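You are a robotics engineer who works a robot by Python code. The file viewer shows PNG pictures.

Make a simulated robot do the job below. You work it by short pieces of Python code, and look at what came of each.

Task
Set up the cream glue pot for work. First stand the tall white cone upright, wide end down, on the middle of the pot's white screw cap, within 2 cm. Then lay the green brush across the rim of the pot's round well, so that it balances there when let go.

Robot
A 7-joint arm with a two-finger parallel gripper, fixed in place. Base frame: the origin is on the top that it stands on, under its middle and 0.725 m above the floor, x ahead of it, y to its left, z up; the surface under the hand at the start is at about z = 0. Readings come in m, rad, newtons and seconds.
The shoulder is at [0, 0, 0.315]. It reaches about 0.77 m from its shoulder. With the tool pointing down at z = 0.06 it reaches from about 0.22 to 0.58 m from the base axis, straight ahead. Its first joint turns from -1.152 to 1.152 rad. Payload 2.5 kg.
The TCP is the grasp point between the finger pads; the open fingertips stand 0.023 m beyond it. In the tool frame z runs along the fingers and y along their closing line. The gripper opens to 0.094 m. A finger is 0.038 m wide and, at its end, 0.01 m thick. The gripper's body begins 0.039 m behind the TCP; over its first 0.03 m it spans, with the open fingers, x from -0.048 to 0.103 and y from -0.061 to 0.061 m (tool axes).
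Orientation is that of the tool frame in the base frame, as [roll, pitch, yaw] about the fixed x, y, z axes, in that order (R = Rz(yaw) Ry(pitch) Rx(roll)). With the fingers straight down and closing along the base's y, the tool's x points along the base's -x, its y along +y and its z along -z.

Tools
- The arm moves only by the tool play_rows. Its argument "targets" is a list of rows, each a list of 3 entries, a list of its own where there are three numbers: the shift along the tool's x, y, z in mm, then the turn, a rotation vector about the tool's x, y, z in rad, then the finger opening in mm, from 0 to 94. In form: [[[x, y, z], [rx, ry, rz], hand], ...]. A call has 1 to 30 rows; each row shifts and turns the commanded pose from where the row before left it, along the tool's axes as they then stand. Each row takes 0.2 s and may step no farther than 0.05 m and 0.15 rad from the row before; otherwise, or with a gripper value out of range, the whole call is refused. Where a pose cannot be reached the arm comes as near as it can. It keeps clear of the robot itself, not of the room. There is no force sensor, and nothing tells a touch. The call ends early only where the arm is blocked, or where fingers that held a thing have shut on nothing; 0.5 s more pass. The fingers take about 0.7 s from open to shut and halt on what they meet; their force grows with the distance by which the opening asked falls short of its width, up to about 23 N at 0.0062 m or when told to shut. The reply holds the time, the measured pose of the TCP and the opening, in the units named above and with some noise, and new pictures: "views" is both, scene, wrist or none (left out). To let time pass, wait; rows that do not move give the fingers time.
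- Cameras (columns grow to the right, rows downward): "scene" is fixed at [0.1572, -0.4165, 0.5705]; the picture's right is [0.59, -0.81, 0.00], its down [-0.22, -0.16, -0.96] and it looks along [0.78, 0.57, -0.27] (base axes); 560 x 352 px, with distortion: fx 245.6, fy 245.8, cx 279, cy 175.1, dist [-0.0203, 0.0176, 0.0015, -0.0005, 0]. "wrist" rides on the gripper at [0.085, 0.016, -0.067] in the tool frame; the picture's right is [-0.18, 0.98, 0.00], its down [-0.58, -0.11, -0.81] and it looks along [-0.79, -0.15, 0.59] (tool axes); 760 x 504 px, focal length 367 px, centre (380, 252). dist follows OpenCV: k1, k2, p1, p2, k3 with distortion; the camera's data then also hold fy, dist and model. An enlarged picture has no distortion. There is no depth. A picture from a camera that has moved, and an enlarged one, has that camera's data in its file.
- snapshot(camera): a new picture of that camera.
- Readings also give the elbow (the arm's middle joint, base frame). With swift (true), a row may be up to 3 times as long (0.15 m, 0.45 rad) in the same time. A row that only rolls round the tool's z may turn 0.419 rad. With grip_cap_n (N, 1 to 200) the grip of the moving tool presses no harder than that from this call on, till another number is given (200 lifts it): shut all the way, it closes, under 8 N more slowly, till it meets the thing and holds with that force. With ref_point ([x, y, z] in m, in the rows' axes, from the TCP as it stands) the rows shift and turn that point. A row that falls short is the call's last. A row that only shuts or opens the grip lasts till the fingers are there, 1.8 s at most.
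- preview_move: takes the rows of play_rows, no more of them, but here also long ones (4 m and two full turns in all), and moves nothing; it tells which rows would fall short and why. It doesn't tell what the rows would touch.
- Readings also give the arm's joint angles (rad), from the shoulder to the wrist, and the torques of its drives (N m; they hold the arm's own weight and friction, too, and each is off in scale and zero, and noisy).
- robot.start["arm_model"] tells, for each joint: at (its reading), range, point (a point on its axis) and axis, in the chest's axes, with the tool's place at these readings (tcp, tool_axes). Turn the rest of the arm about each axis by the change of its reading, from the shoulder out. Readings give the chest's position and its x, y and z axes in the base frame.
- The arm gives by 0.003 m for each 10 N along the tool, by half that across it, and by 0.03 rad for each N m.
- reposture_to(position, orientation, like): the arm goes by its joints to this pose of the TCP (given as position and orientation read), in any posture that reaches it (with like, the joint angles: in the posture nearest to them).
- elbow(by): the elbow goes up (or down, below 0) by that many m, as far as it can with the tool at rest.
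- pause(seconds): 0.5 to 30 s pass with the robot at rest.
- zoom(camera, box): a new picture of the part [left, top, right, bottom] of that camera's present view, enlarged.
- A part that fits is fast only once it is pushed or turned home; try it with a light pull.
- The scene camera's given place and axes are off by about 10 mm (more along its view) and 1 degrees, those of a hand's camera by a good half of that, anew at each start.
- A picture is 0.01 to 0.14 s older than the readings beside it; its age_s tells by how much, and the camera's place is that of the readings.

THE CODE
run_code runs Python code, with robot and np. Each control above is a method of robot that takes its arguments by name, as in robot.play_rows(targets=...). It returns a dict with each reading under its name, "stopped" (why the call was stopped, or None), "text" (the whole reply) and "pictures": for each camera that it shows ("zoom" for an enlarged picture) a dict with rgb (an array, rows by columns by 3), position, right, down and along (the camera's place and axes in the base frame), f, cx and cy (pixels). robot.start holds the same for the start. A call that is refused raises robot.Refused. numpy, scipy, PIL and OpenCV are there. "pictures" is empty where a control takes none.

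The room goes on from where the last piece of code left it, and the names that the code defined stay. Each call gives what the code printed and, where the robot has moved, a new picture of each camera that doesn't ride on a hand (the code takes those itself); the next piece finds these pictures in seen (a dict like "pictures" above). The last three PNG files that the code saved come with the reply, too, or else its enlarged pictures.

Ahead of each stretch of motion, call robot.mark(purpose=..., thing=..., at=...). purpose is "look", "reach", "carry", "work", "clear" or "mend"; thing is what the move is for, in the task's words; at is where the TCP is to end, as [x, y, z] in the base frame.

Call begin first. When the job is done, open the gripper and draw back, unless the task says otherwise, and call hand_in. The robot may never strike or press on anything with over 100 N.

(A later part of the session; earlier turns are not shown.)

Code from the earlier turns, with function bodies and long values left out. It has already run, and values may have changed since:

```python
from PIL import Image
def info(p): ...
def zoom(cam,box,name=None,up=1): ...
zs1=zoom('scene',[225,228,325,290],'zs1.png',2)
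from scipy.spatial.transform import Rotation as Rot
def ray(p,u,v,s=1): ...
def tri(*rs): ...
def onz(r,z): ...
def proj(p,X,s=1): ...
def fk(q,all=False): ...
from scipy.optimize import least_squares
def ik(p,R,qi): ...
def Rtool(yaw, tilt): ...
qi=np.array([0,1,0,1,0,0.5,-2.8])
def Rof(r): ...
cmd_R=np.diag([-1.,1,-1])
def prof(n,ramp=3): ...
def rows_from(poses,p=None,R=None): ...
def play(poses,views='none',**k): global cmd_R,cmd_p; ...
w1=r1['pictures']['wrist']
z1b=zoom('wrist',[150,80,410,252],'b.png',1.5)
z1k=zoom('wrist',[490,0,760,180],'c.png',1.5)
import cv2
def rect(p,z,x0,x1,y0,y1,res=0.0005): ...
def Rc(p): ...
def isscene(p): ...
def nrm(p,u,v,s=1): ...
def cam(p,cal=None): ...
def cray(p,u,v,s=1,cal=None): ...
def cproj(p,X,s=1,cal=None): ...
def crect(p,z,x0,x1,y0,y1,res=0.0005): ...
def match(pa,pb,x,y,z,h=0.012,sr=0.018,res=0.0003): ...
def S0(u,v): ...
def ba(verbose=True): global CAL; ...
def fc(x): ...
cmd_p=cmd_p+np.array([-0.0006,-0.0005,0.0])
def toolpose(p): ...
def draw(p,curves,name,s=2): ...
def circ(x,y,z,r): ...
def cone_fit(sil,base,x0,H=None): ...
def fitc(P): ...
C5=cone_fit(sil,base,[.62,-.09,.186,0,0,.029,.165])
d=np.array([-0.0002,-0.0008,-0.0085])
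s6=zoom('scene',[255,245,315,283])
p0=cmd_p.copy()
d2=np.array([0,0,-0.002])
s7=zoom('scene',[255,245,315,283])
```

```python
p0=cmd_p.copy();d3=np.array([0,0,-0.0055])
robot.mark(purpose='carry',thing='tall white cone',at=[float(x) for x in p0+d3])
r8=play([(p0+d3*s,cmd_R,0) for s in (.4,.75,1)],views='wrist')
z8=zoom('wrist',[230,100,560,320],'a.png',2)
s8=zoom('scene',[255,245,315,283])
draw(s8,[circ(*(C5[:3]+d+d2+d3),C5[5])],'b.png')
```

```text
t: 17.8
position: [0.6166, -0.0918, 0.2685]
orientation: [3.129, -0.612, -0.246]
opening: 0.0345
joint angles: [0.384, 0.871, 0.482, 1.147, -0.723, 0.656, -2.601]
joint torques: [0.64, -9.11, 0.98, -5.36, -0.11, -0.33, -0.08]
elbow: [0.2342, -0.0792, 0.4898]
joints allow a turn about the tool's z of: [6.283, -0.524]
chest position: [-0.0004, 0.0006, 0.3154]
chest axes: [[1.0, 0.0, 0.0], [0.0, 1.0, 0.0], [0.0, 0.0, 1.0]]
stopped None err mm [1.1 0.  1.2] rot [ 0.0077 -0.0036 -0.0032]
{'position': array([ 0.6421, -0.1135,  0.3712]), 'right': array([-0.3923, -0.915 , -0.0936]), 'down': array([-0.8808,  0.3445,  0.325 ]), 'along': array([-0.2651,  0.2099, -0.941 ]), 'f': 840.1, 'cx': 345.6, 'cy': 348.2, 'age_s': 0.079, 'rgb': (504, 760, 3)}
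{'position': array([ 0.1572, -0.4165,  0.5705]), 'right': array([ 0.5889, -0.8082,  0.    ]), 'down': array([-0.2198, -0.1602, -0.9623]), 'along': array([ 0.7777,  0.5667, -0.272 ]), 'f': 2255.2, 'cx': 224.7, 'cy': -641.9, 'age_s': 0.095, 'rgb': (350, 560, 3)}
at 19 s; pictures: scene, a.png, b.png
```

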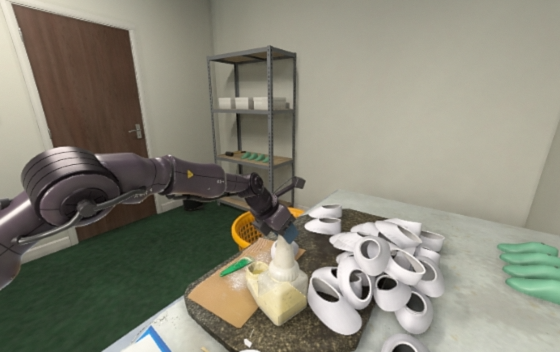

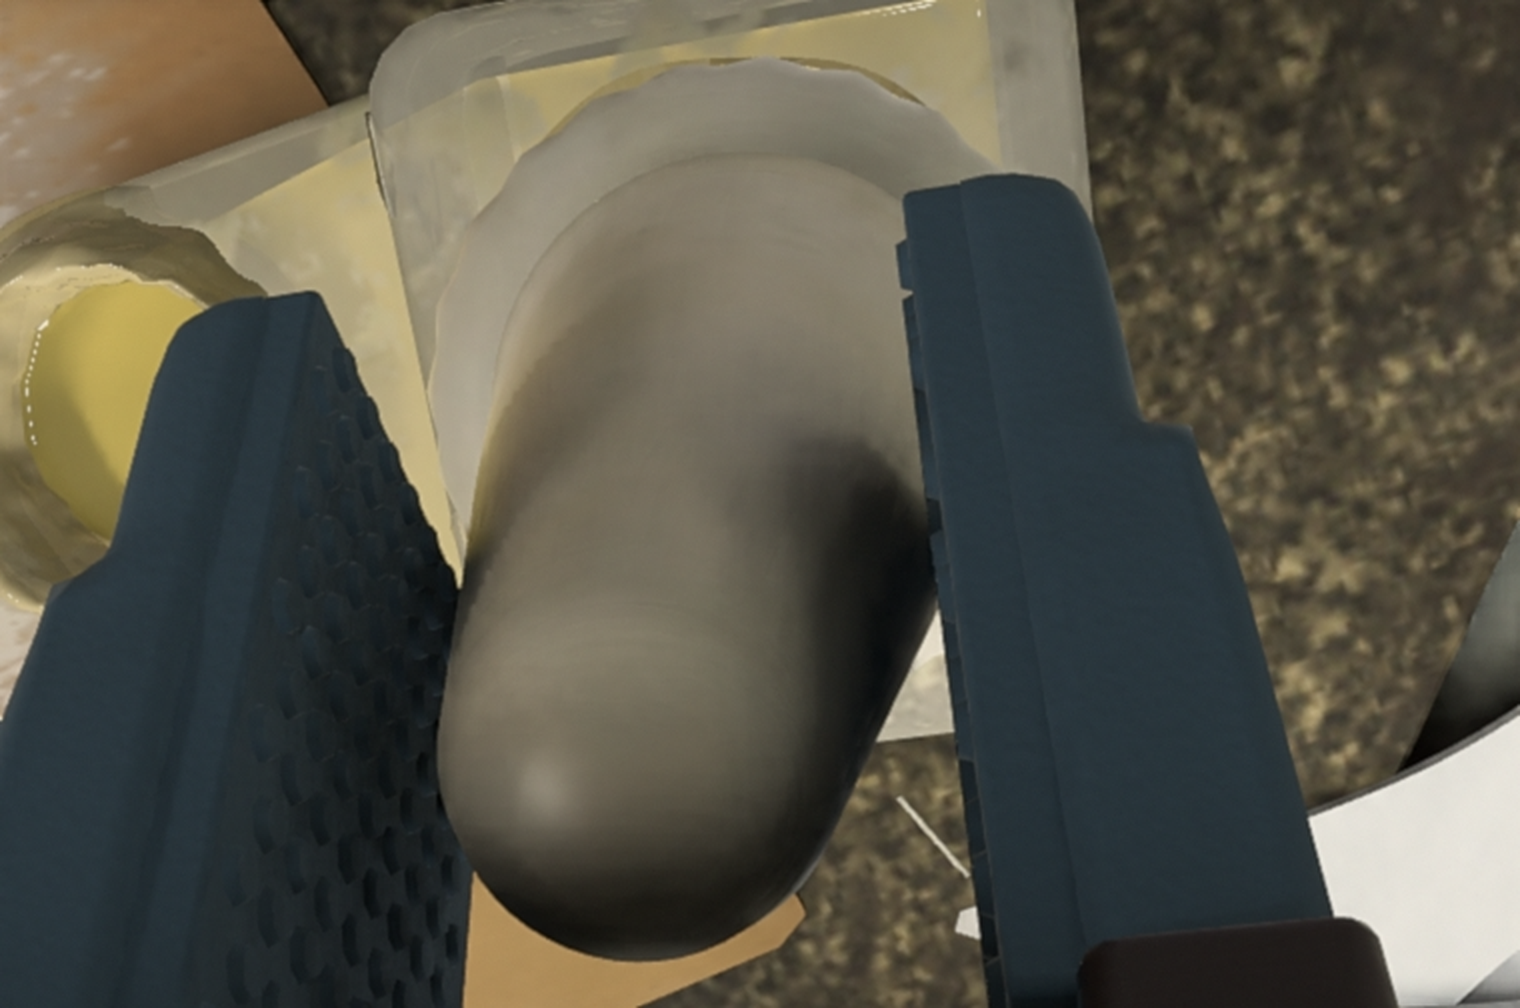

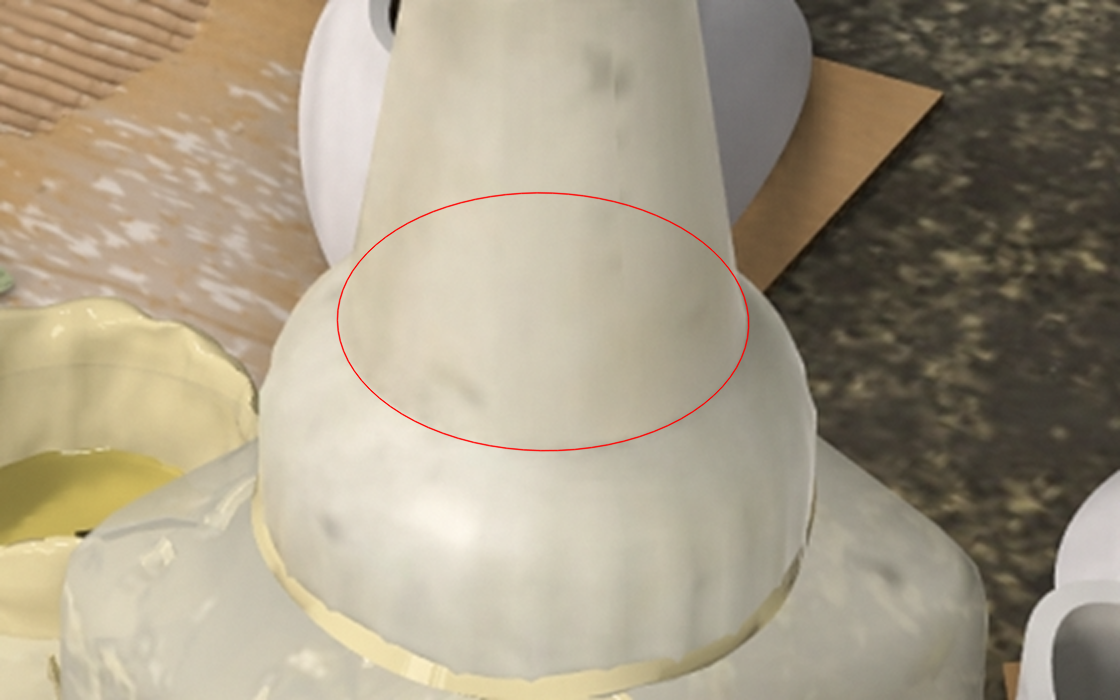

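```python
p0=cmd_p.copy();pe=p0-cmd_R[:,2]*0.072
robot.mark(purpose='clear',thing='tall white cone',at=[float(x) for x in pe])
r9=play([(p0,cmd_R,56)]+[(p0+(pe-p0)*s,cmd_R,56) for s in prof(5,2)],views='wrist')
z9=zoom('wrist',[150,0,600,300],'a.png',2)
s9=zoom('scene',[215,215,335,290],'b.png',2)
BY=-0.155;bh=np.array([np.cos(BY),np.sin(BY),0]);hole=np.array([0.601,0.1446,0.032])
for t in (38,40,42,45):
  for s_ in (0.055,0.062):
    Rb=Rtool(BY,np.radians(t));c=hole+bh*s_;c[2]=0.030
    pb=c-Rb@np.array([-0.018,0,0.023]);print(t,s_,pb.round(4),ik(pb,Rb,qi))
```

```text
t: 21.4
position: [0.5752, -0.0807, 0.3257]
orientation: [3.121, -0.61, -0.239]
opening: 0.0562
joint angles: [0.442, 0.66, 0.531, 1.323, -0.67, 0.7, -2.595]
joint torques: [0.37, -9.18, 1.07, -6.61, -0.18, -0.29, -0.14]
elbow: [0.1895, -0.075, 0.5364]
joints allow a turn about the tool's z of: [6.283, -0.524]
chest position: [-0.0004, 0.0006, 0.3154]
chest axes: [[1.0, 0.0, 0.0], [0.0, 1.0, 0.0], [0.0, 0.0, 1.0]]
stopped None err mm [-0.6 -0.2 -0.6] rot [ 0.0018 -0.0001 -0.0008]
{'position': array([ 0.6017, -0.1023,  0.4298]), 'right': array([-0.3914, -0.916 , -0.088 ]), 'down': array([-0.88  ,  0.3446,  0.327 ]), 'along': array([-0.2692,  0.2054, -0.9409]), 'f': 616.1, 'cx': 388.4, 'cy': 423.4, 'age_s': 0.081, 'rgb': (504, 760, 3)}
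{'position': array([ 0.1572, -0.4165,  0.5705]), 'right': array([ 0.5889, -0.8082,  0.    ]), 'down': array([-0.2198, -0.1602, -0.9623]), 'along': array([ 0.7777,  0.5667, -0.272 ]), 'f': 1142.2, 'cx': 298.2, 'cy': -185.3, 'age_s': 0.101, 'rgb': (350, 560, 3)}
38 0.055 [0.6554 0.1361 0.0592] (array([-0.27 ,  1.446, -0.   ,  0.668, -0.583,  0.479, -2.27 ]), 0.0)
38 0.062 [0.6623 0.135  0.0592] (array([-0.265,  1.492, -0.   ,  0.572, -0.53 ,  0.519, -2.333]), 0.0)
40 0.055 [0.6544 0.1363 0.0592] (array([-0.274,  1.427, -0.   ,  0.723, -0.694,  0.431, -2.158]), 0.0)
40 0.062 [0.6613 0.1352 0.0592] (array([-0.269,  1.466, -0.   ,  0.639, -0.632,  0.463, -2.229]), 0.0)
42 0.055 [0.6534 0.1364 0.0591] (array([-0.278,  1.411, -0.   ,  0.771, -0.824,  0.392, -2.026]), 0.0)
42 0.062 [0.6603 0.1353 0.0591] (array([-0.273,  1.447, -0.   ,  0.695, -0.753,  0.418, -2.106]), 0.0)
45 0.055 [0.6518 0.1367 0.059 ] (array([-0.284,  1.394, -0.   ,  0.832, -1.055,  0.353, -1.793]), 0.0)
45 0.062 [0.6588 0.1356 0.059 ] (array([-0.279,  1.425, -0.   ,  0.765, -0.971,  0.368, -1.887]), 0.0)
at 21 s; pictures: scene, a.png, b.png
```

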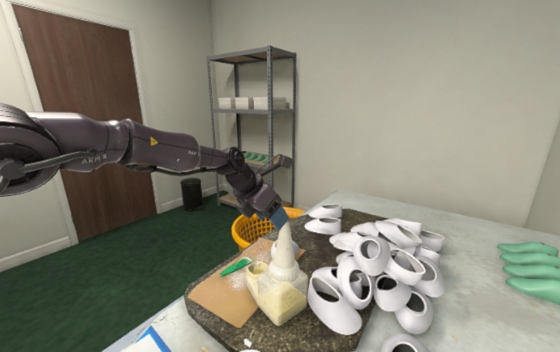

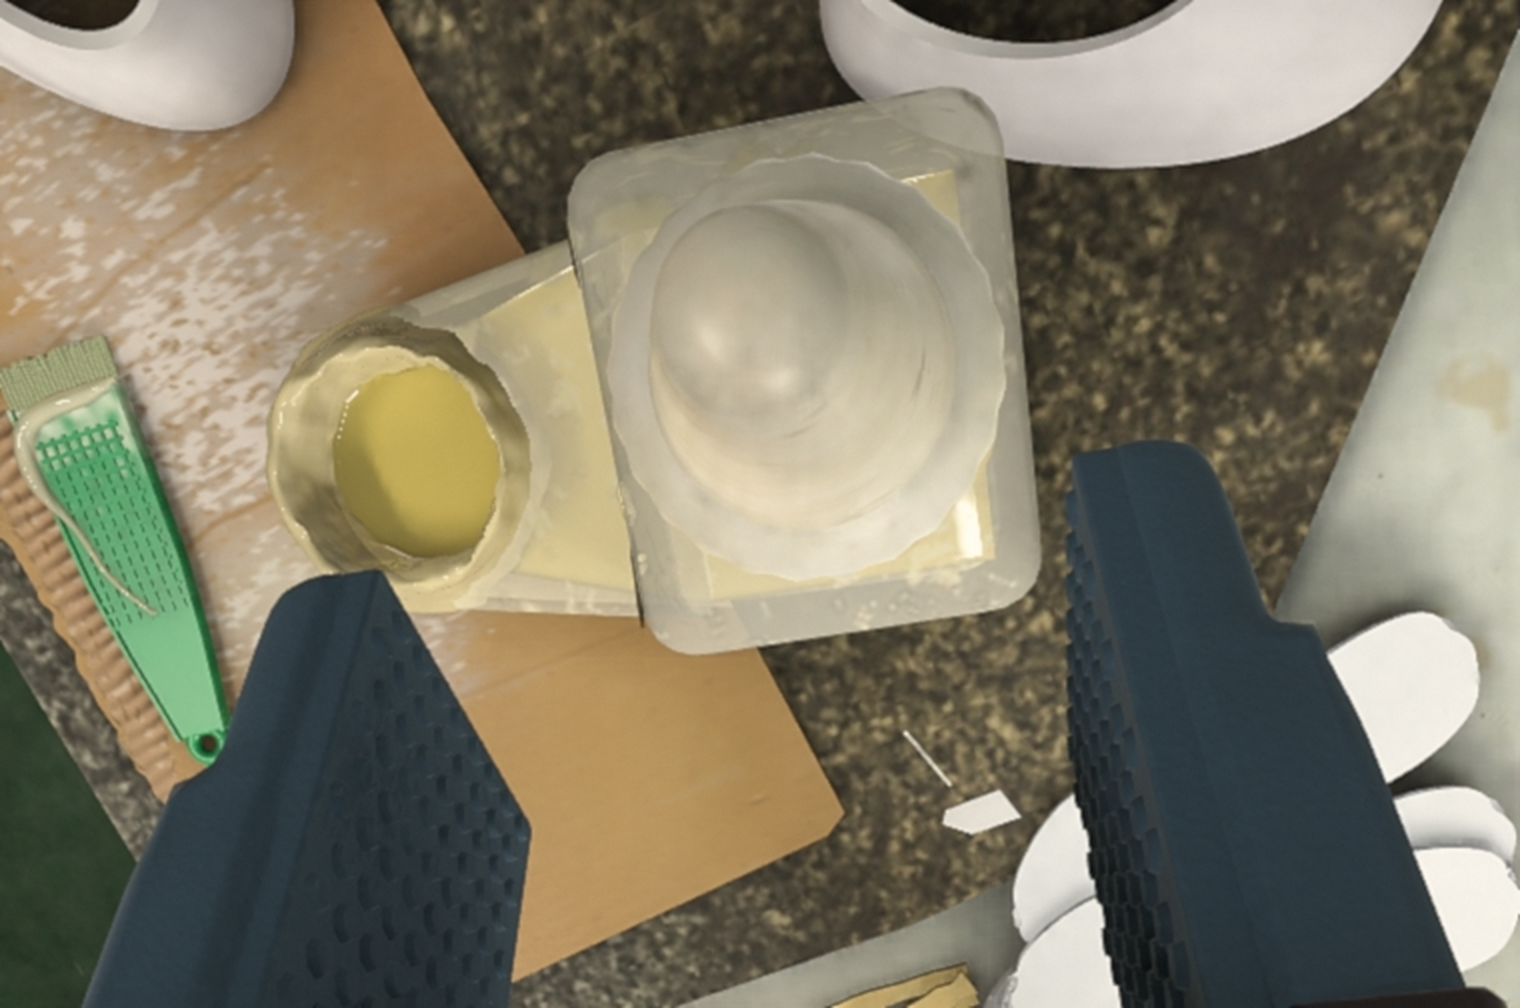

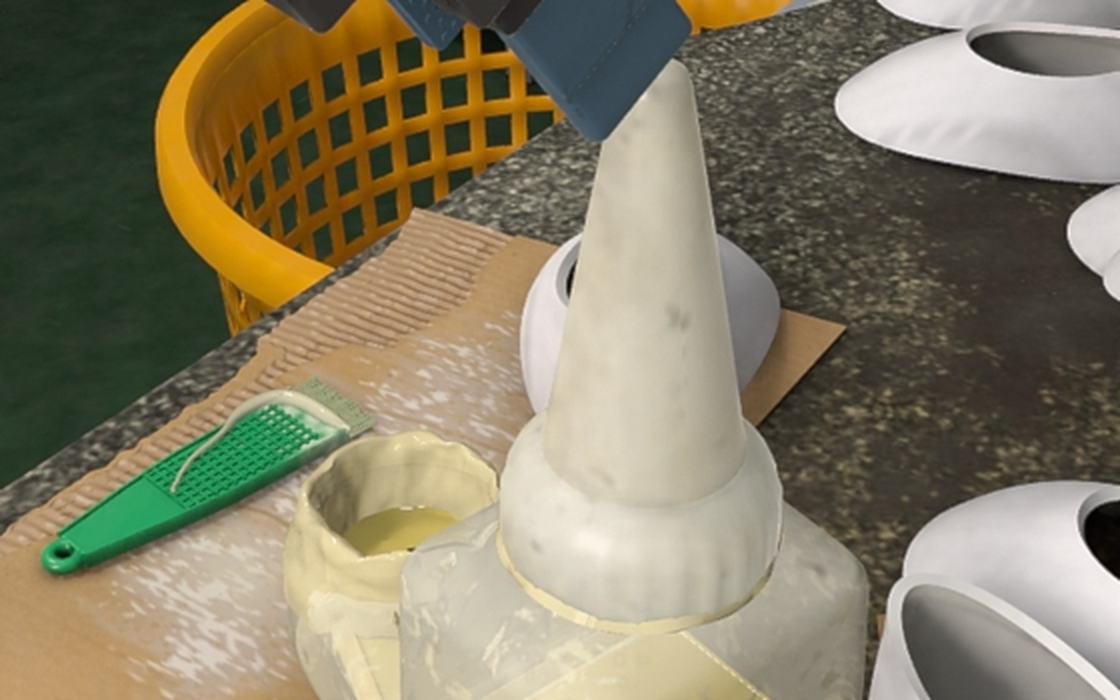

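```python
sil=[(s9,u,v,2) for u,v in [(599,155),(583,232),(566,325),(550,405),(694,90),(716,230),(729,320),(741,410)]]
base=[(s9,u,v,2) for u,v in [(546,445),(580,488),(645,505),(710,492),(745,450)]]+[(z9,u,v,2) for u,v in [(957,365),(810,530),(690,475),(900,488),(900,235),(652,385)]]
C9=cone_fit(sil,base,[.62,-.09,.172,0,0,.029,.165])
print('tip',tri(cray(s9,664,85,2),cray(z9,750,315,2)))
z9w=zoom('wrist',[205,85,340,185],'a.png',2)
s9w=zoom('scene',[236,254,281,282],'b.png',2)
s9b=zoom('scene',[214,252,264,283],'c.png',2)
```

```text
[ 0.6169 -0.0933  0.173  -0.0184 -0.0207  0.0285  0.1554] [-0.3  0.2  0.2  0.6  0.1  0.1 -0.1 -0.7  0.3  0.2 -0.1 -0.  -0.6  0.5
 -0.3 -0.5 -0.7  1.1 -0.1]
tip (array([ 0.6182, -0.0966,  0.2843]), [0.0006, 0.0006])
{'position': array([ 0.6017, -0.1023,  0.4298]), 'right': array([-0.3914, -0.916 , -0.088 ]), 'down': array([-0.88  ,  0.3446,  0.327 ]), 'along': array([-0.2692,  0.2054, -0.9409]), 'f': 1848.3, 'cx': 921.8, 'cy': 841.7, 'age_s': 0.081, 'rgb': (504, 760, 3)}
{'position': array([ 0.1572, -0.4165,  0.5705]), 'right': array([ 0.5889, -0.8082,  0.    ]), 'down': array([-0.2198, -0.1602, -0.9623]), 'along': array([ 0.7777,  0.5667, -0.272 ]), 'f': 3049.1, 'cx': 534.7, 'cy': -978.4, 'age_s': 0.101, 'rgb': (350, 560, 3)}
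{'position': array([ 0.1572, -0.4165,  0.5705]), 'right': array([ 0.5889, -0.8082,  0.    ]), 'down': array([-0.2198, -0.1602, -0.9623]), 'along': array([ 0.7777,  0.5667, -0.272 ]), 'f': 2747.2, 'cx': 728.1, 'cy': -859.2, 'age_s': 0.101, 'rgb': (350, 560, 3)}
at 21 s; pictures: a.png, b.png, c.png
```

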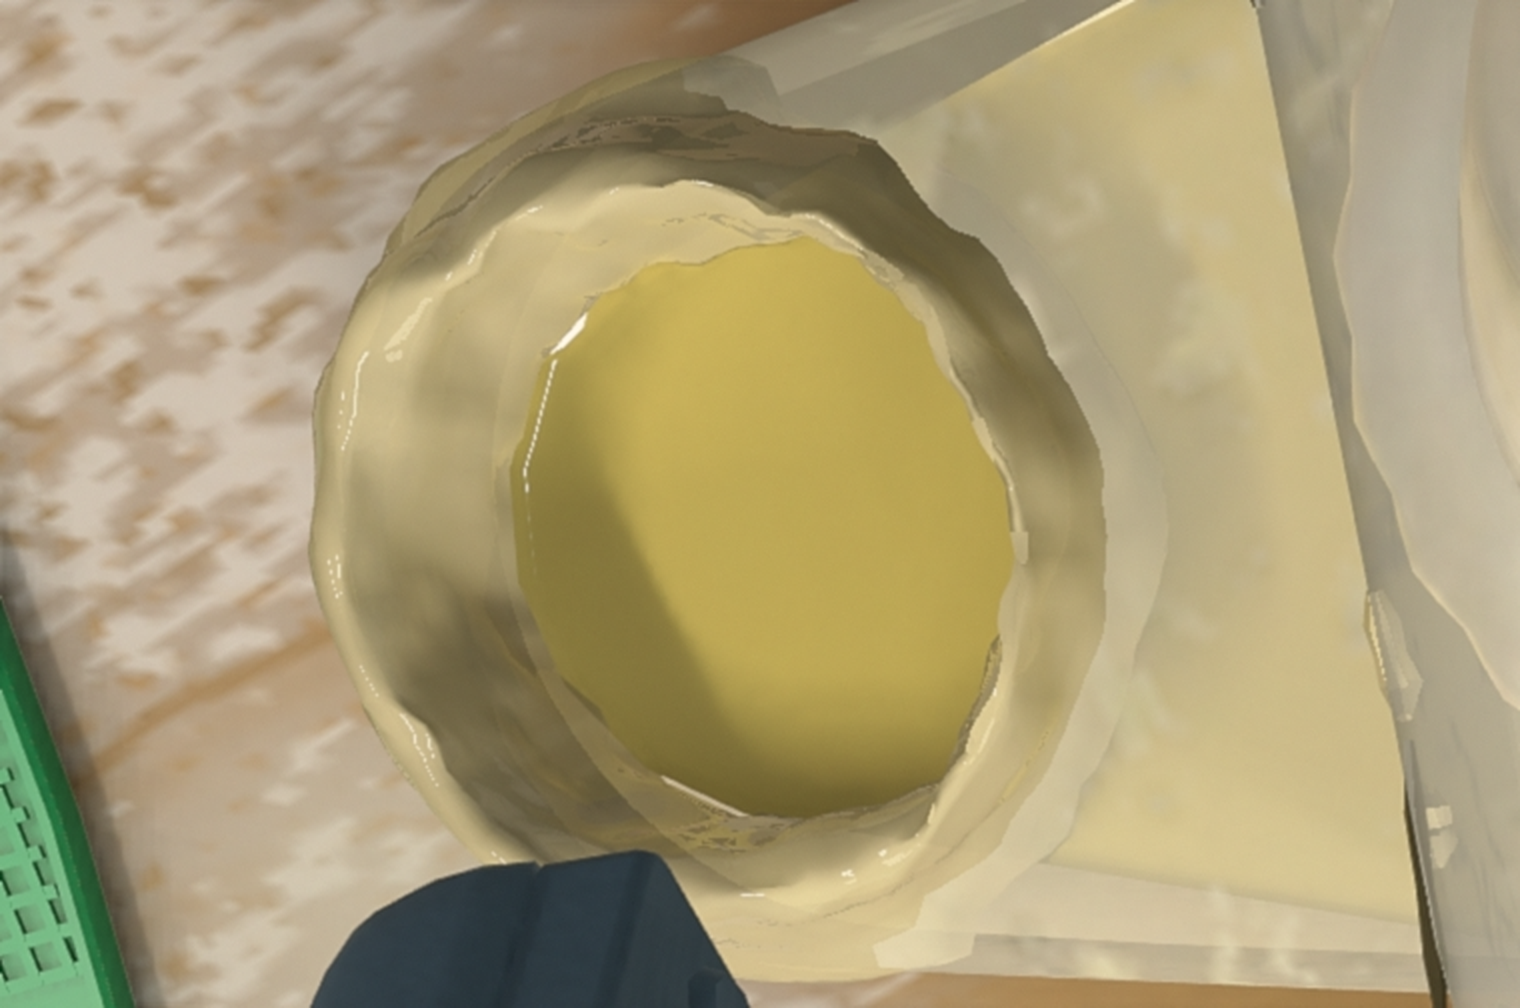

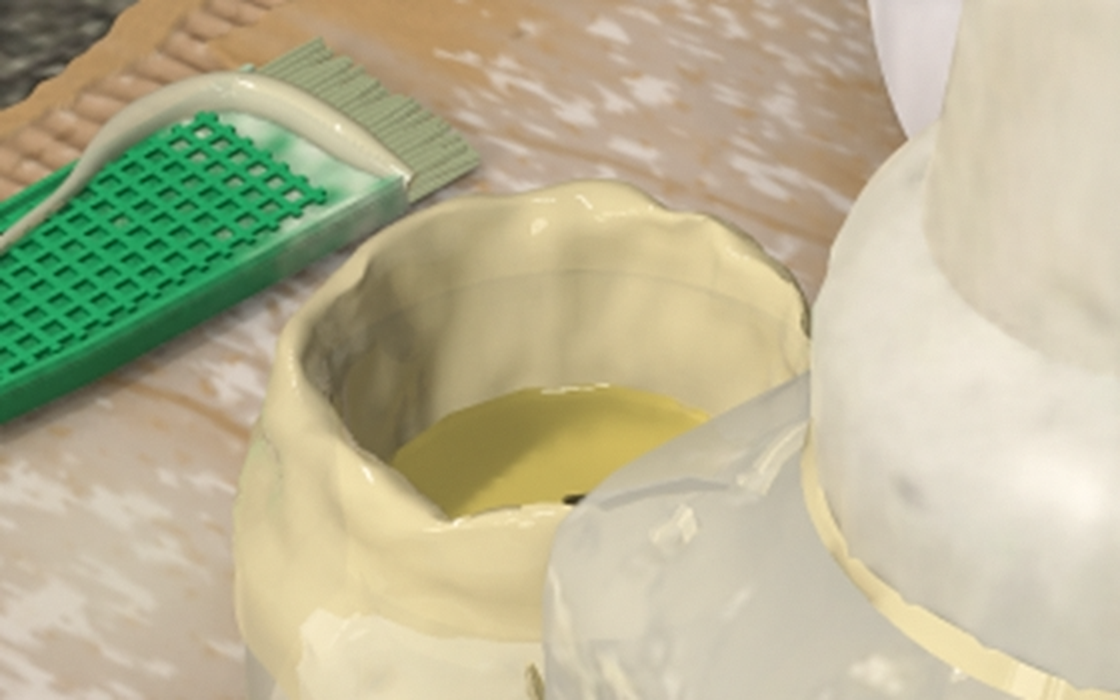

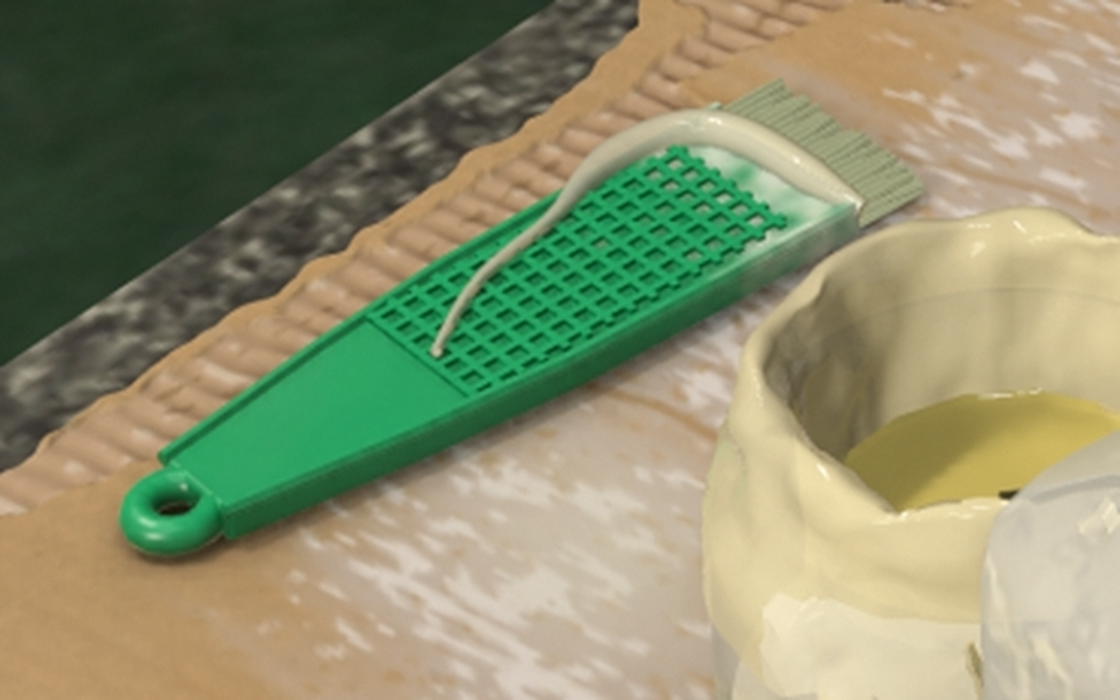

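```python
rim=[(z9w,u,v,2) for u,v in [(345,440),(360,355),(440,280),(530,208),(690,183),(810,215),(905,280),(985,430),(1022,550),(990,710),(930,830),(850,876),(752,895),(425,740),(335,575)]]+[(s9w,u,v,2) for u,v in [(288,360),(320,295),(390,232),(480,202),(590,188),(700,220),(780,275),(803,320),(350,450),(440,520),(540,512)]]
def fr(x):
    return np.array([np.linalg.norm((c+d*(x[2]-c[2])/d[2])[:2]-x[:2])-x[3] for c,d in [cray(*o) for o in rim]])*1000
s=least_squares(fr,[.647,.023,.09,.032],x_scale=.01);RIM=s.x;print(RIM.round(4),s.fun.round(1))
print('headR',tri(cray(s9b,858,204,2),cray(z1b,578,122,1.5)),'headL',tri(cray(s9b,716,104,2),cray(z1b,403,169,1.5)),'neckR',tri(cray(s9b,226,510,2),cray(z1b,712,680,1.5)))
print('neck bottom',tri(cray(s9b,227,541,2),(tri(cray(s9b,226,510,2),cray(z1b,712,680,1.5))[0],np.array([0,0,1.]))))
print('pot corners',[onz(cray(z9,u,v,2),0.13) for u,v in [(568,210),(640,610)]])
TB=np.radians(39);Rb=Rtool(BY,TB);c=hole+bh*0.060;c[2]=0.030
pb=c-Rb@np.array([-0.018,0,0.023]);preb=pb+np.array([-0.008,0.001,0.035])
from scipy.spatial.transform import Slerp
def bez(P,n,ramp=3):
    P=np.array(P);t=np.linspace(0,1,400)[:,None]
    C=(1-t)**3*P[0]+3*t*(1-t)**2*P[1]+3*t*t*(1-t)*P[2]+t**3*P[3]
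    L=np.r_[0,np.cumsum(np.linalg.norm(np.diff(C,axis=0),axis=1))];ss=prof(n,ramp)
    return [np.array([np.interp(s*L[-1],L,C[:,i]) for i in range(3)]) for s in ss],ss
def slerp(A,B,s): return A@Rot.from_rotvec(Rot.from_matrix(A.T@B).as_rotvec()*s).as_matrix()
P,ss=bez([cmd_p,cmd_p+[-0.005,0.14,0.01],preb+[-0.04,0.005,0.13],preb],15)
poses=[(p,slerp(cmd_R,Rb,s),56) for p,s in zip(P,ss)]
print(np.round(P,3));print(robot.preview_move(targets=rows_from(poses+[(pb,Rb,56)]))['text'])
```

```text
[0.6447 0.0229 0.0853 0.0315] [-0.8  0.4 -1.3 -0.2  0.7  1.5  2.   0.3  0.7 -0.7  0.1 -1.  -2.3 -2.4
 -0.2  2.4  1.6  1.8  0.6  0.8 -1.5 -1.3 -1.2 -0.8  2.1 -1.5]
headR (array([0.7095, 0.1096, 0.0356]), [0.0003, 0.0003]) headL (array([0.7161, 0.1459, 0.0354]), [0.0001, 0.0001]) neckR (array([0.6019, 0.1363, 0.0354]), [0.0, 0.0])
neck bottom (array([0.6018, 0.1364, 0.03  ]), [0.0001, 0.0001])
pot corners [array([ 0.6705, -0.0585,  0.13  ]), array([ 0.5874, -0.0357,  0.13  ])]
[[ 0.576 -0.073  0.327]
 [ 0.575 -0.057  0.327]
 [ 0.576 -0.034  0.325]
 [ 0.578 -0.004  0.318]
 [ 0.582  0.025  0.307]
 [ 0.587  0.051  0.291]
 [ 0.594  0.074  0.272]
 [ 0.602  0.093  0.249]
 [ 0.61   0.109  0.223]
 [ 0.619  0.121  0.196]
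 [ 0.629  0.13   0.168]
 [ 0.638  0.135  0.139]
 [ 0.645  0.136  0.116]
 [ 0.65   0.137  0.102]
 [ 0.652  0.136  0.094]]
every row is in reach
at 21 s; pictures: scene
```

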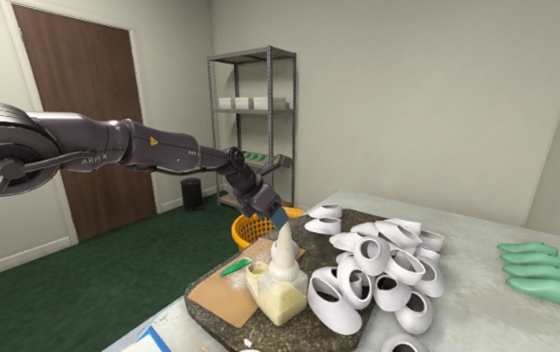

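```python
robot.mark(purpose='reach',thing='green brush',at=[float(x) for x in pb])
r10=play(poses,views='wrist')
w10=r10['pictures']['wrist']
z10=zoom('wrist',[180,80,600,380],'a.png',2)
s10=zoom('scene',[195,232,275,282],'b.png',2)
print(toolpose(w10)[0])
for x,y in [(0.69,0.085),(0.66,0.10),(0.62,0.11),(0.58,0.11)]:
    print(match(w1,w10,x,y,0.029,h=0.008,sr=0.006)[:2])
```

```text
t: 24.6
position: [0.6528, 0.1371, 0.094]
orientation: [3.14, -0.674, -0.153]
opening: 0.0562
joint angles: [-0.159, 1.349, 0.3, 0.784, -1.019, 0.555, -2.086]
joint torques: [0.48, -12.38, 0.21, -5.57, -0.29, -0.28, 0.03]
elbow: [0.292, 0.0525, 0.3534]
joints allow a turn about the tool's z of: [5.934, -0.873]
chest position: [-0.0004, 0.0006, 0.3154]
chest axes: [[1.0, 0.0, 0.0], [0.0, 1.0, 0.0], [0.0, 0.0, 1.0]]
stopped None err mm [ 1.   0.7 -0.2] rot [-0.0002  0.0068  0.001 ]
{'position': array([0.6752, 0.1177, 0.1982]), 'right': array([-0.2928, -0.9494, -0.1135]), 'down': array([-0.9291,  0.2544,  0.2685]), 'along': array([-0.2261,  0.1841, -0.9565]), 'f': 616.1, 'cx': 363.2, 'cy': 289.0, 'age_s': 0.086, 'rgb': (504, 760, 3)}
{'position': array([ 0.1572, -0.4165,  0.5705]), 'right': array([ 0.589 , -0.8082,  0.    ]), 'down': array([-0.2198, -0.1602, -0.9623]), 'along': array([ 0.7777,  0.5667, -0.272 ]), 'f': 1714.2, 'cx': 587.7, 'cy': -397.2, 'age_s': 0.073, 'rgb': (350, 560, 3)}
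[0.65323018 0.13564131 0.09284063]
(0.9675891399383545, array([ 0.0006, -0.0006,  0.    ]))
(0.43508827686309814, array([ 0.0009, -0.0015,  0.    ]))
(0.5069672465324402, array([ 0.0018, -0.0021,  0.    ]))
(0.19021345674991608, array([-0.006,  0.006,  0.   ]))
at 25 s; pictures: scene, a.png, b.png
```

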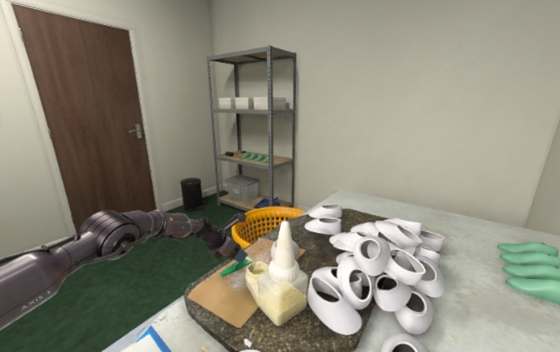

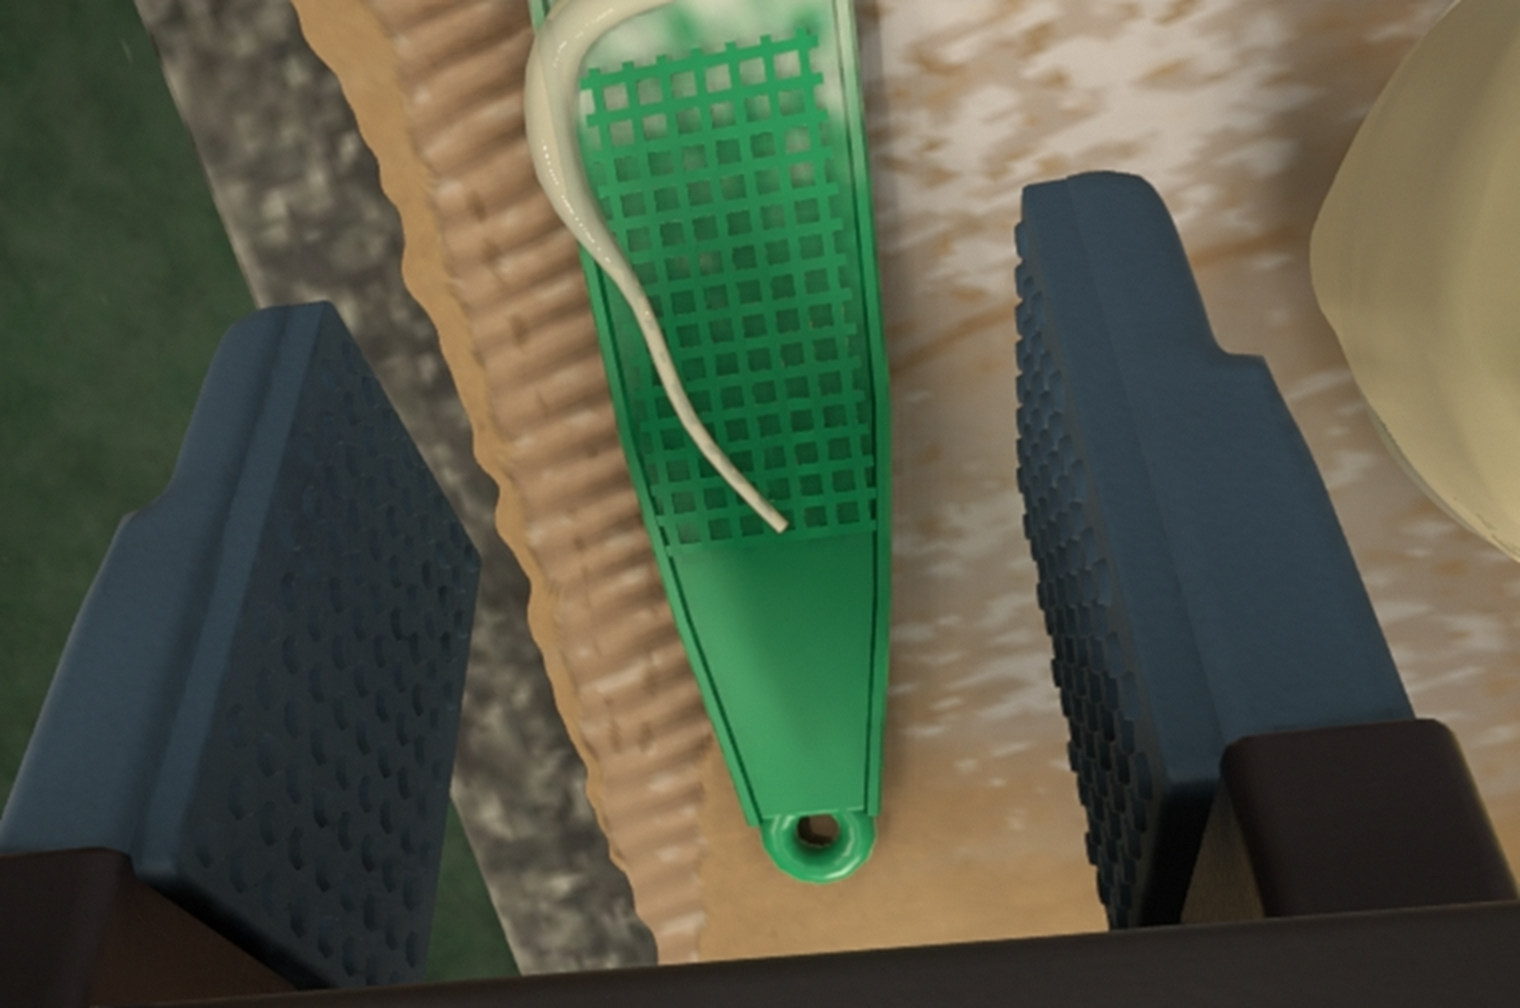

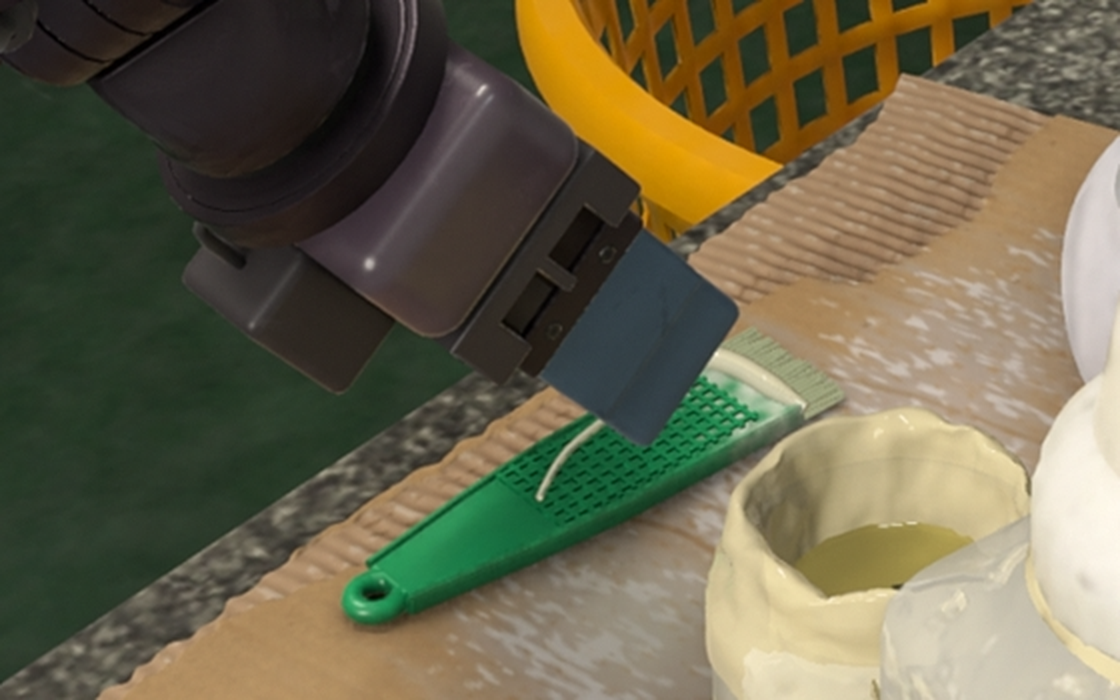

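```python
zt=0.0354
pts={n:onz(cray(z10,*uv,2),zt) for n,uv in dict(nL=(748,825),nR=(879,815),kL=(621,430),kR=(888,385),hL=(531,5),hR=(856,5),gend=(785,527)).items()}
bl=np.array([-bh[1],bh[0],0])
tp,tR=toolpose(z10)
for n,p in pts.items(): print(n,p,'s',((p-hole)@bh).round(4),'lat',((p-hole)@bl).round(4))
print('tool',((tp-hole)@bh).round(4),((tp-hole)@bl).round(4))
for sy in (1,-1):
    cc=tp+tR@np.array([-0.0182,sy*0.028,0.0226]);print(cc.round(4),((cc-hole)@bh).round(4),((cc-hole)@bl).round(4),cproj(z10,cc,2).round())
print('gend',tri(cray(z10,785,527,2),cray(s10,540,499,2)),'nR',tri(cray(z10,879,815,2),cray(s10,409,596,2)),'nL',tri(cray(z10,748,825,2),cray(s10,369,562,2)))
for X,uv in [((0.0098,0.0614-0.019,-0.033),(607,254)),((-0.0098,0.0614-.019,-0.033),(556,330)),((-0.0181,0.0546-.019,0.0231),(645,447)),((0.0181,0.0546-.019,0.0231),(740,314))]:
    Xw=tp+tR@np.array(X);o,dd=cray(s10,*uv,2);v=Xw-o
    print(cproj(s10,Xw,2).round(),uv,((o+dd*(v@dd)-Xw)*1000).round(1))
```

```text
nL [0.607  0.1524 0.0354] s 0.0047 lat 0.0086
nR [0.604  0.1347 0.0354] s 0.0045 lat -0.0093
kL [0.6637 0.1515 0.0354] s 0.0609 lat 0.0165
kR [0.6593 0.1178 0.0354] s 0.0617 lat -0.0175
hL [0.714  0.1455 0.0354] s 0.1115 lat 0.0183
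hR [0.7018 0.1096 0.0354] s 0.105 lat -0.019
gend [0.6458 0.1352 0.0354] s 0.0457 lat -0.0024
tool 0.053 -0.0008
[0.6488 0.1079 0.0639] 0.0529 -0.0289 [1016.  489.]
[0.6573 0.1632 0.0637] 0.0528 0.0271 [488. 557.]
gend (array([0.6452, 0.1359, 0.0353]), [0.0008, 0.0008]) nR (array([0.6029, 0.1356, 0.0346]), [0.001, 0.001]) nL (array([0.6059, 0.1534, 0.034 ]), [0.0007, 0.0007])
[611. 258.] (607, 254) [-0.2  0.9  0.7]
[558. 333.] (556, 330) [-0.   0.5  0.6]
[652. 449.] (645, 447) [-0.9  1.3  0.4]
[742. 315.] (740, 314) [-0.2  0.5  0.3]
at 25 s; pictures: none, as the robot has not moved
```

```python
p0=cmd_p.copy();pb=p0+bh*0.0135+bl*0.0003+[0,0,-0.0347]
poses=[(p0+(pb-p0)*np.array([a,a,s]),Rb,g) for a,s,g in [(.2,.14,54),(.55,.42,51),(.85,.7,48),(.98,.9,48),(1,1,48)]]
pv=robot.preview_move(targets=rows_from(poses))['text'];print(pv)
if pv.startswith('every row'):
    robot.mark(purpose='reach',thing='green brush',at=[float(x) for x in pb])
    r11=play(poses,views='wrist')
    z11=zoom('wrist',[180,80,600,380],'a.png',2)
    s11=zoom('scene',[214,250,264,281],'b.png',2)
```

```text
every row is in reach
t: 26.1
position: [0.6658, 0.135, 0.0575]
orientation: [-3.136, -0.68, -0.159]
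opening: 0.049
joint angles: [-0.169, 1.518, 0.342, 0.555, -0.991, 0.578, -2.19]
joint torques: [0.31, -12.0, 0.03, -6.33, -0.32, -0.38, -0.02]
elbow: [0.2955, 0.0621, 0.3073]
joints allow a turn about the tool's z of: [5.585, -0.873]
chest position: [-0.0004, 0.0006, 0.3154]
chest axes: [[1.0, 0.0, 0.0], [0.0, 1.0, 0.0], [0.0, 0.0, 1.0]]
stopped None err mm [ 0.6  0.4 -2. ] rot [ 0.0044 -0.     -0.0005]
{'position': array([0.6874, 0.1147, 0.165 ]), 'right': array([-0.2936, -0.9483, -0.1209]), 'down': array([-0.9306,  0.2546,  0.2632]), 'along': array([-0.2188,  0.1897, -0.9571]), 'f': 616.1, 'cx': 363.2, 'cy': 289.0, 'age_s': 0.096, 'rgb': (504, 760, 3)}
{'position': array([ 0.1572, -0.4165,  0.5705]), 'right': array([ 0.5889, -0.8082,  0.    ]), 'down': array([-0.2198, -0.1602, -0.9623]), 'along': array([ 0.7777,  0.5667, -0.272 ]), 'f': 2747.2, 'cx': 728.1, 'cy': -836.4, 'age_s': 0.083, 'rgb': (350, 560, 3)}
at 26 s; pictures: scene, a.png, b.png
```

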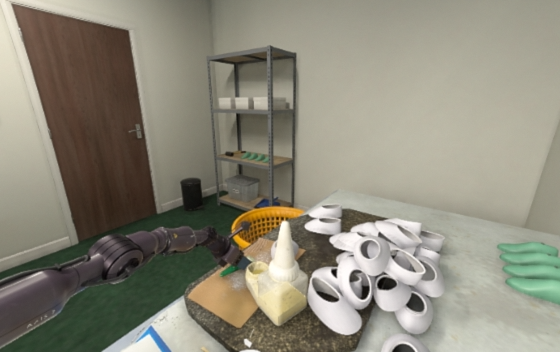

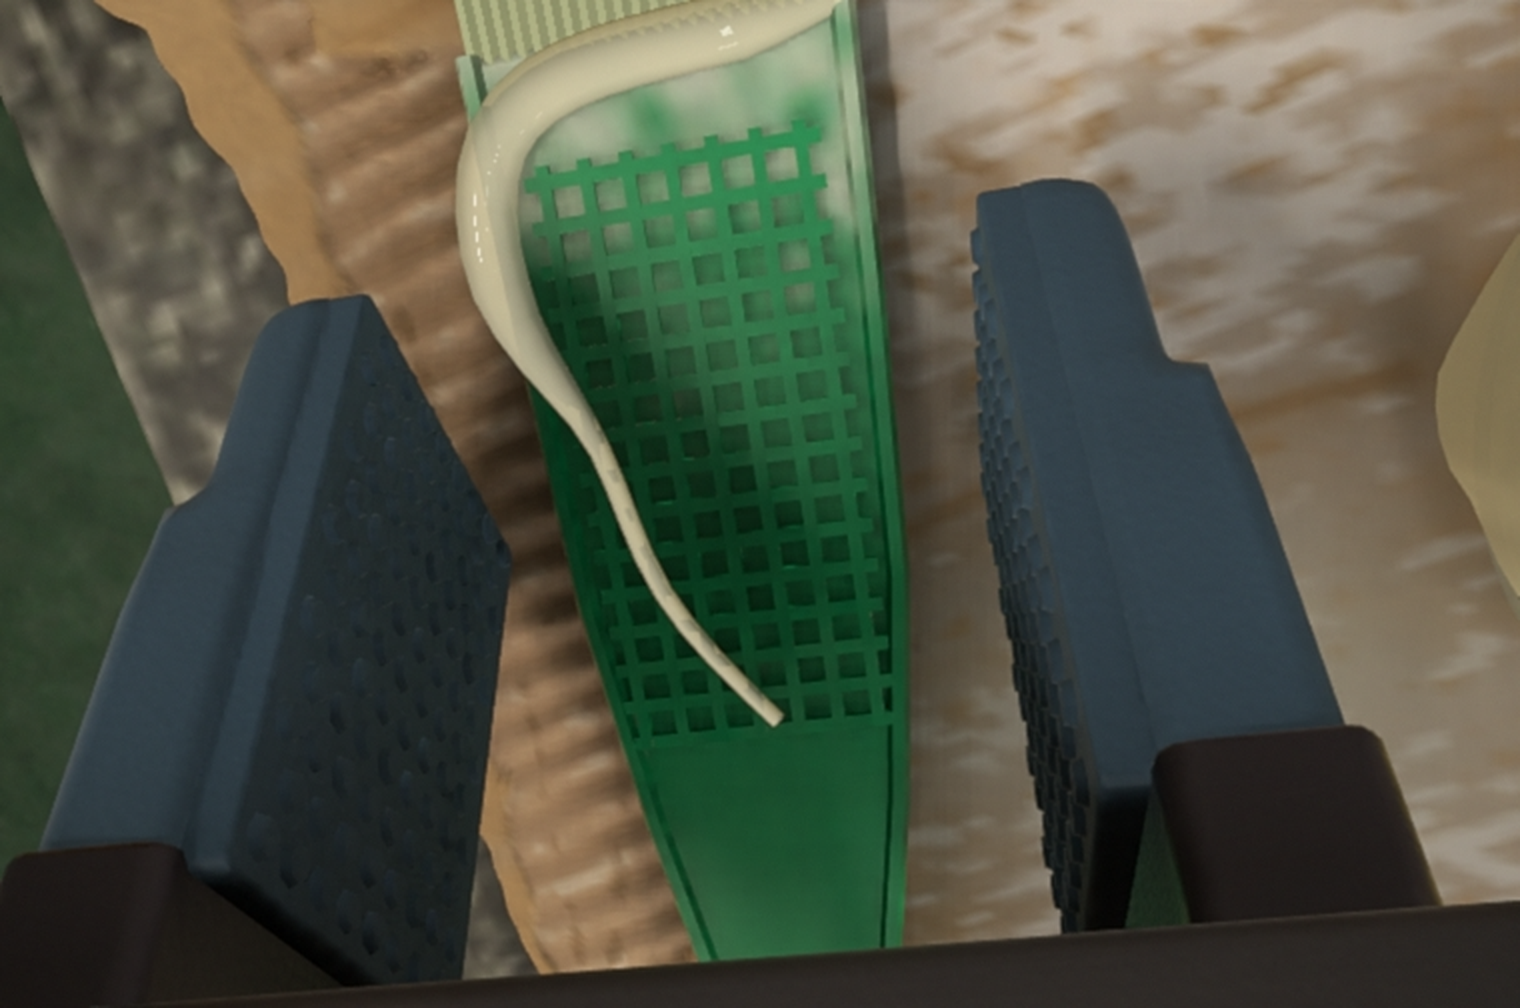

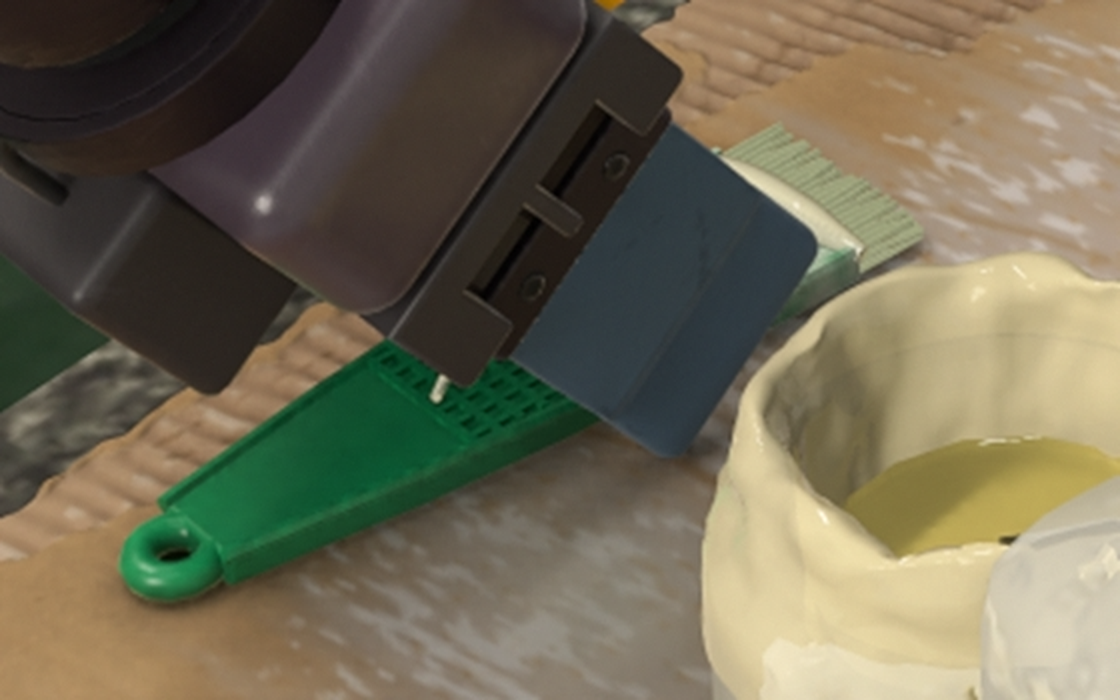

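```python
tp,tR=toolpose(z11);print(tp)
g=0.0245-0.047
for X,uv in [((0.0098,0.0614+g,-0.033),(617,166)),((-0.0098,0.0614+g,-0.033),(534,289))]:
    Xw=tp+tR@np.array(X);o,dd=cray(s11,*uv,2);v=Xw-o
    print(cproj(s11,Xw,2).round(),uv,((o+dd*(v@dd)-Xw)*1000).round(1))
def camshift(pa,pb,pts,h=0.005,sr=0.003):
    rs=[]
    for x,y,z in pts:
        sc,d,uv=match(pa,pb,x,y,z,h=h,sr=sr,res=0.0001)
        if sc>0.6:
            o,dd=cray(pb,*uv);rs.append((np.array([x,y,z]),dd))
        print(round(sc,2),d.round(4),end='; ')
    X,e=tri(*rs);print('\nshift',(X-cam(pb)[0]).round(4),e);return X-cam(pb)[0]
sh=camshift(z1b,z11,[(0.70,0.09,.029),(0.695,0.07,.029),(0.70,0.165,.029),(0.715,0.17,.029),(0.70,0.125,.0354),(0.645,0.136,.0354),(0.69,0.06,.029),(0.68,0.143,.036)])
for sy in (1,-1): print((tp+sh+tR@np.array([-0.0182,sy*0.0245,0.0226])).round(4))
```

```text
[0.66622727 0.13325839 0.05958434]
[623. 169.] (617, 166) [-0.4  0.8  0.4]
[541. 288.] (534, 289) [-0.7  0.7 -0. ]
0.37 [-0.003   0.0015  0.    ]; 0.44 [ 0.0011 -0.0007  0.    ]; 0.52 [ 0.0014 -0.0021  0.    ]; 0.89 [ 0.0007 -0.002   0.    ]; 0.86 [ 0.0009 -0.0011  0.    ]; 0.59 [ 0.0016 -0.0018  0.    ]; 0.48 [ 0.0014 -0.0006  0.    ]; 0.56 [ 0.0013 -0.0019  0.    ]; 
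shift [-0.0012  0.0009  0.0025] [0.0, 0.0]
[0.6613 0.11   0.033 ]
[0.6689 0.1584 0.0332]
at 26 s; pictures: none, as the robot has not moved
```

```python
def ecc(pa,pb,z,box,res=0.0001,ch=1):
    def g(p):
        im=crect(p,z,*box,res)[...,ch].astype(np.float32)+5
        a=cv2.GaussianBlur(im,(0,0),2.5)-cv2.GaussianBlur(im,(0,0),14)
        return a/np.sqrt(cv2.GaussianBlur(a*a,(0,0),30)+1)
    A,Bm=g(pa),g(pb);M=np.array([[1,0,12],[0,1,-10]],np.float32)
    cc,M=cv2.findTransformECC(A,Bm,M,cv2.MOTION_AFFINE,(3,200,1e-6));return round(cc,2),M.round(4).tolist(),round(cam(pb)[0][2]-z,4)
print(ecc(z1b,z11,.0354,(0.642,0.705,0.118,0.148)))
print(ecc(z1b,z10,.0354,(0.642,0.705,0.118,0.148)))
for n,a,b,c_ in [('gend',(616,494),(785,527),(779,721)),('gridR',(577,184),(817,36),(822,130)),('gridL',(444,222),(583,79),(527,184))]:
    print(n,onz(cray(z1b,*a,1.5),.0354),onz(cray(z10,*b,2),.0354),onz(cray(z11,*c_,2),.0354))
print('hL',onz(cray(z1b,400,169,1.5),.0354),onz(cray(z11,457,58,2),.0354))
Image.fromarray(np.hstack([crect(p,.0354,.62,.72,.10,.165,.000125) for p in (z1b,z10,z11)])).save('a.png')
```

```text
(0.73, [[0.9685999751091003, 0.006000000052154064, 19.98430061340332], [-0.0010000000474974513, 0.9850999712944031, -8.142200469970703]], np.float64(0.1202))
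(0.81, [[0.9797999858856201, 0.00839999970048666, 16.28070068359375], [-0.00039999998989515007, 0.9839000105857849, -3.0439000129699707]], np.float64(0.1534))
gend [0.6444 0.1367 0.0354] [0.6458 0.1352 0.0354] [0.646  0.1353 0.0354]
gridR [0.6998 0.1154 0.0354] [0.7001 0.1147 0.0354] [0.7004 0.1143 0.0354]
gridL [0.7044 0.1432 0.0354] [0.7044 0.1423 0.0354] [0.7046 0.1424 0.0354]
hL [0.7164 0.1463 0.0354] [0.7173 0.1449 0.0354]
at 26 s; pictures: a.png
```

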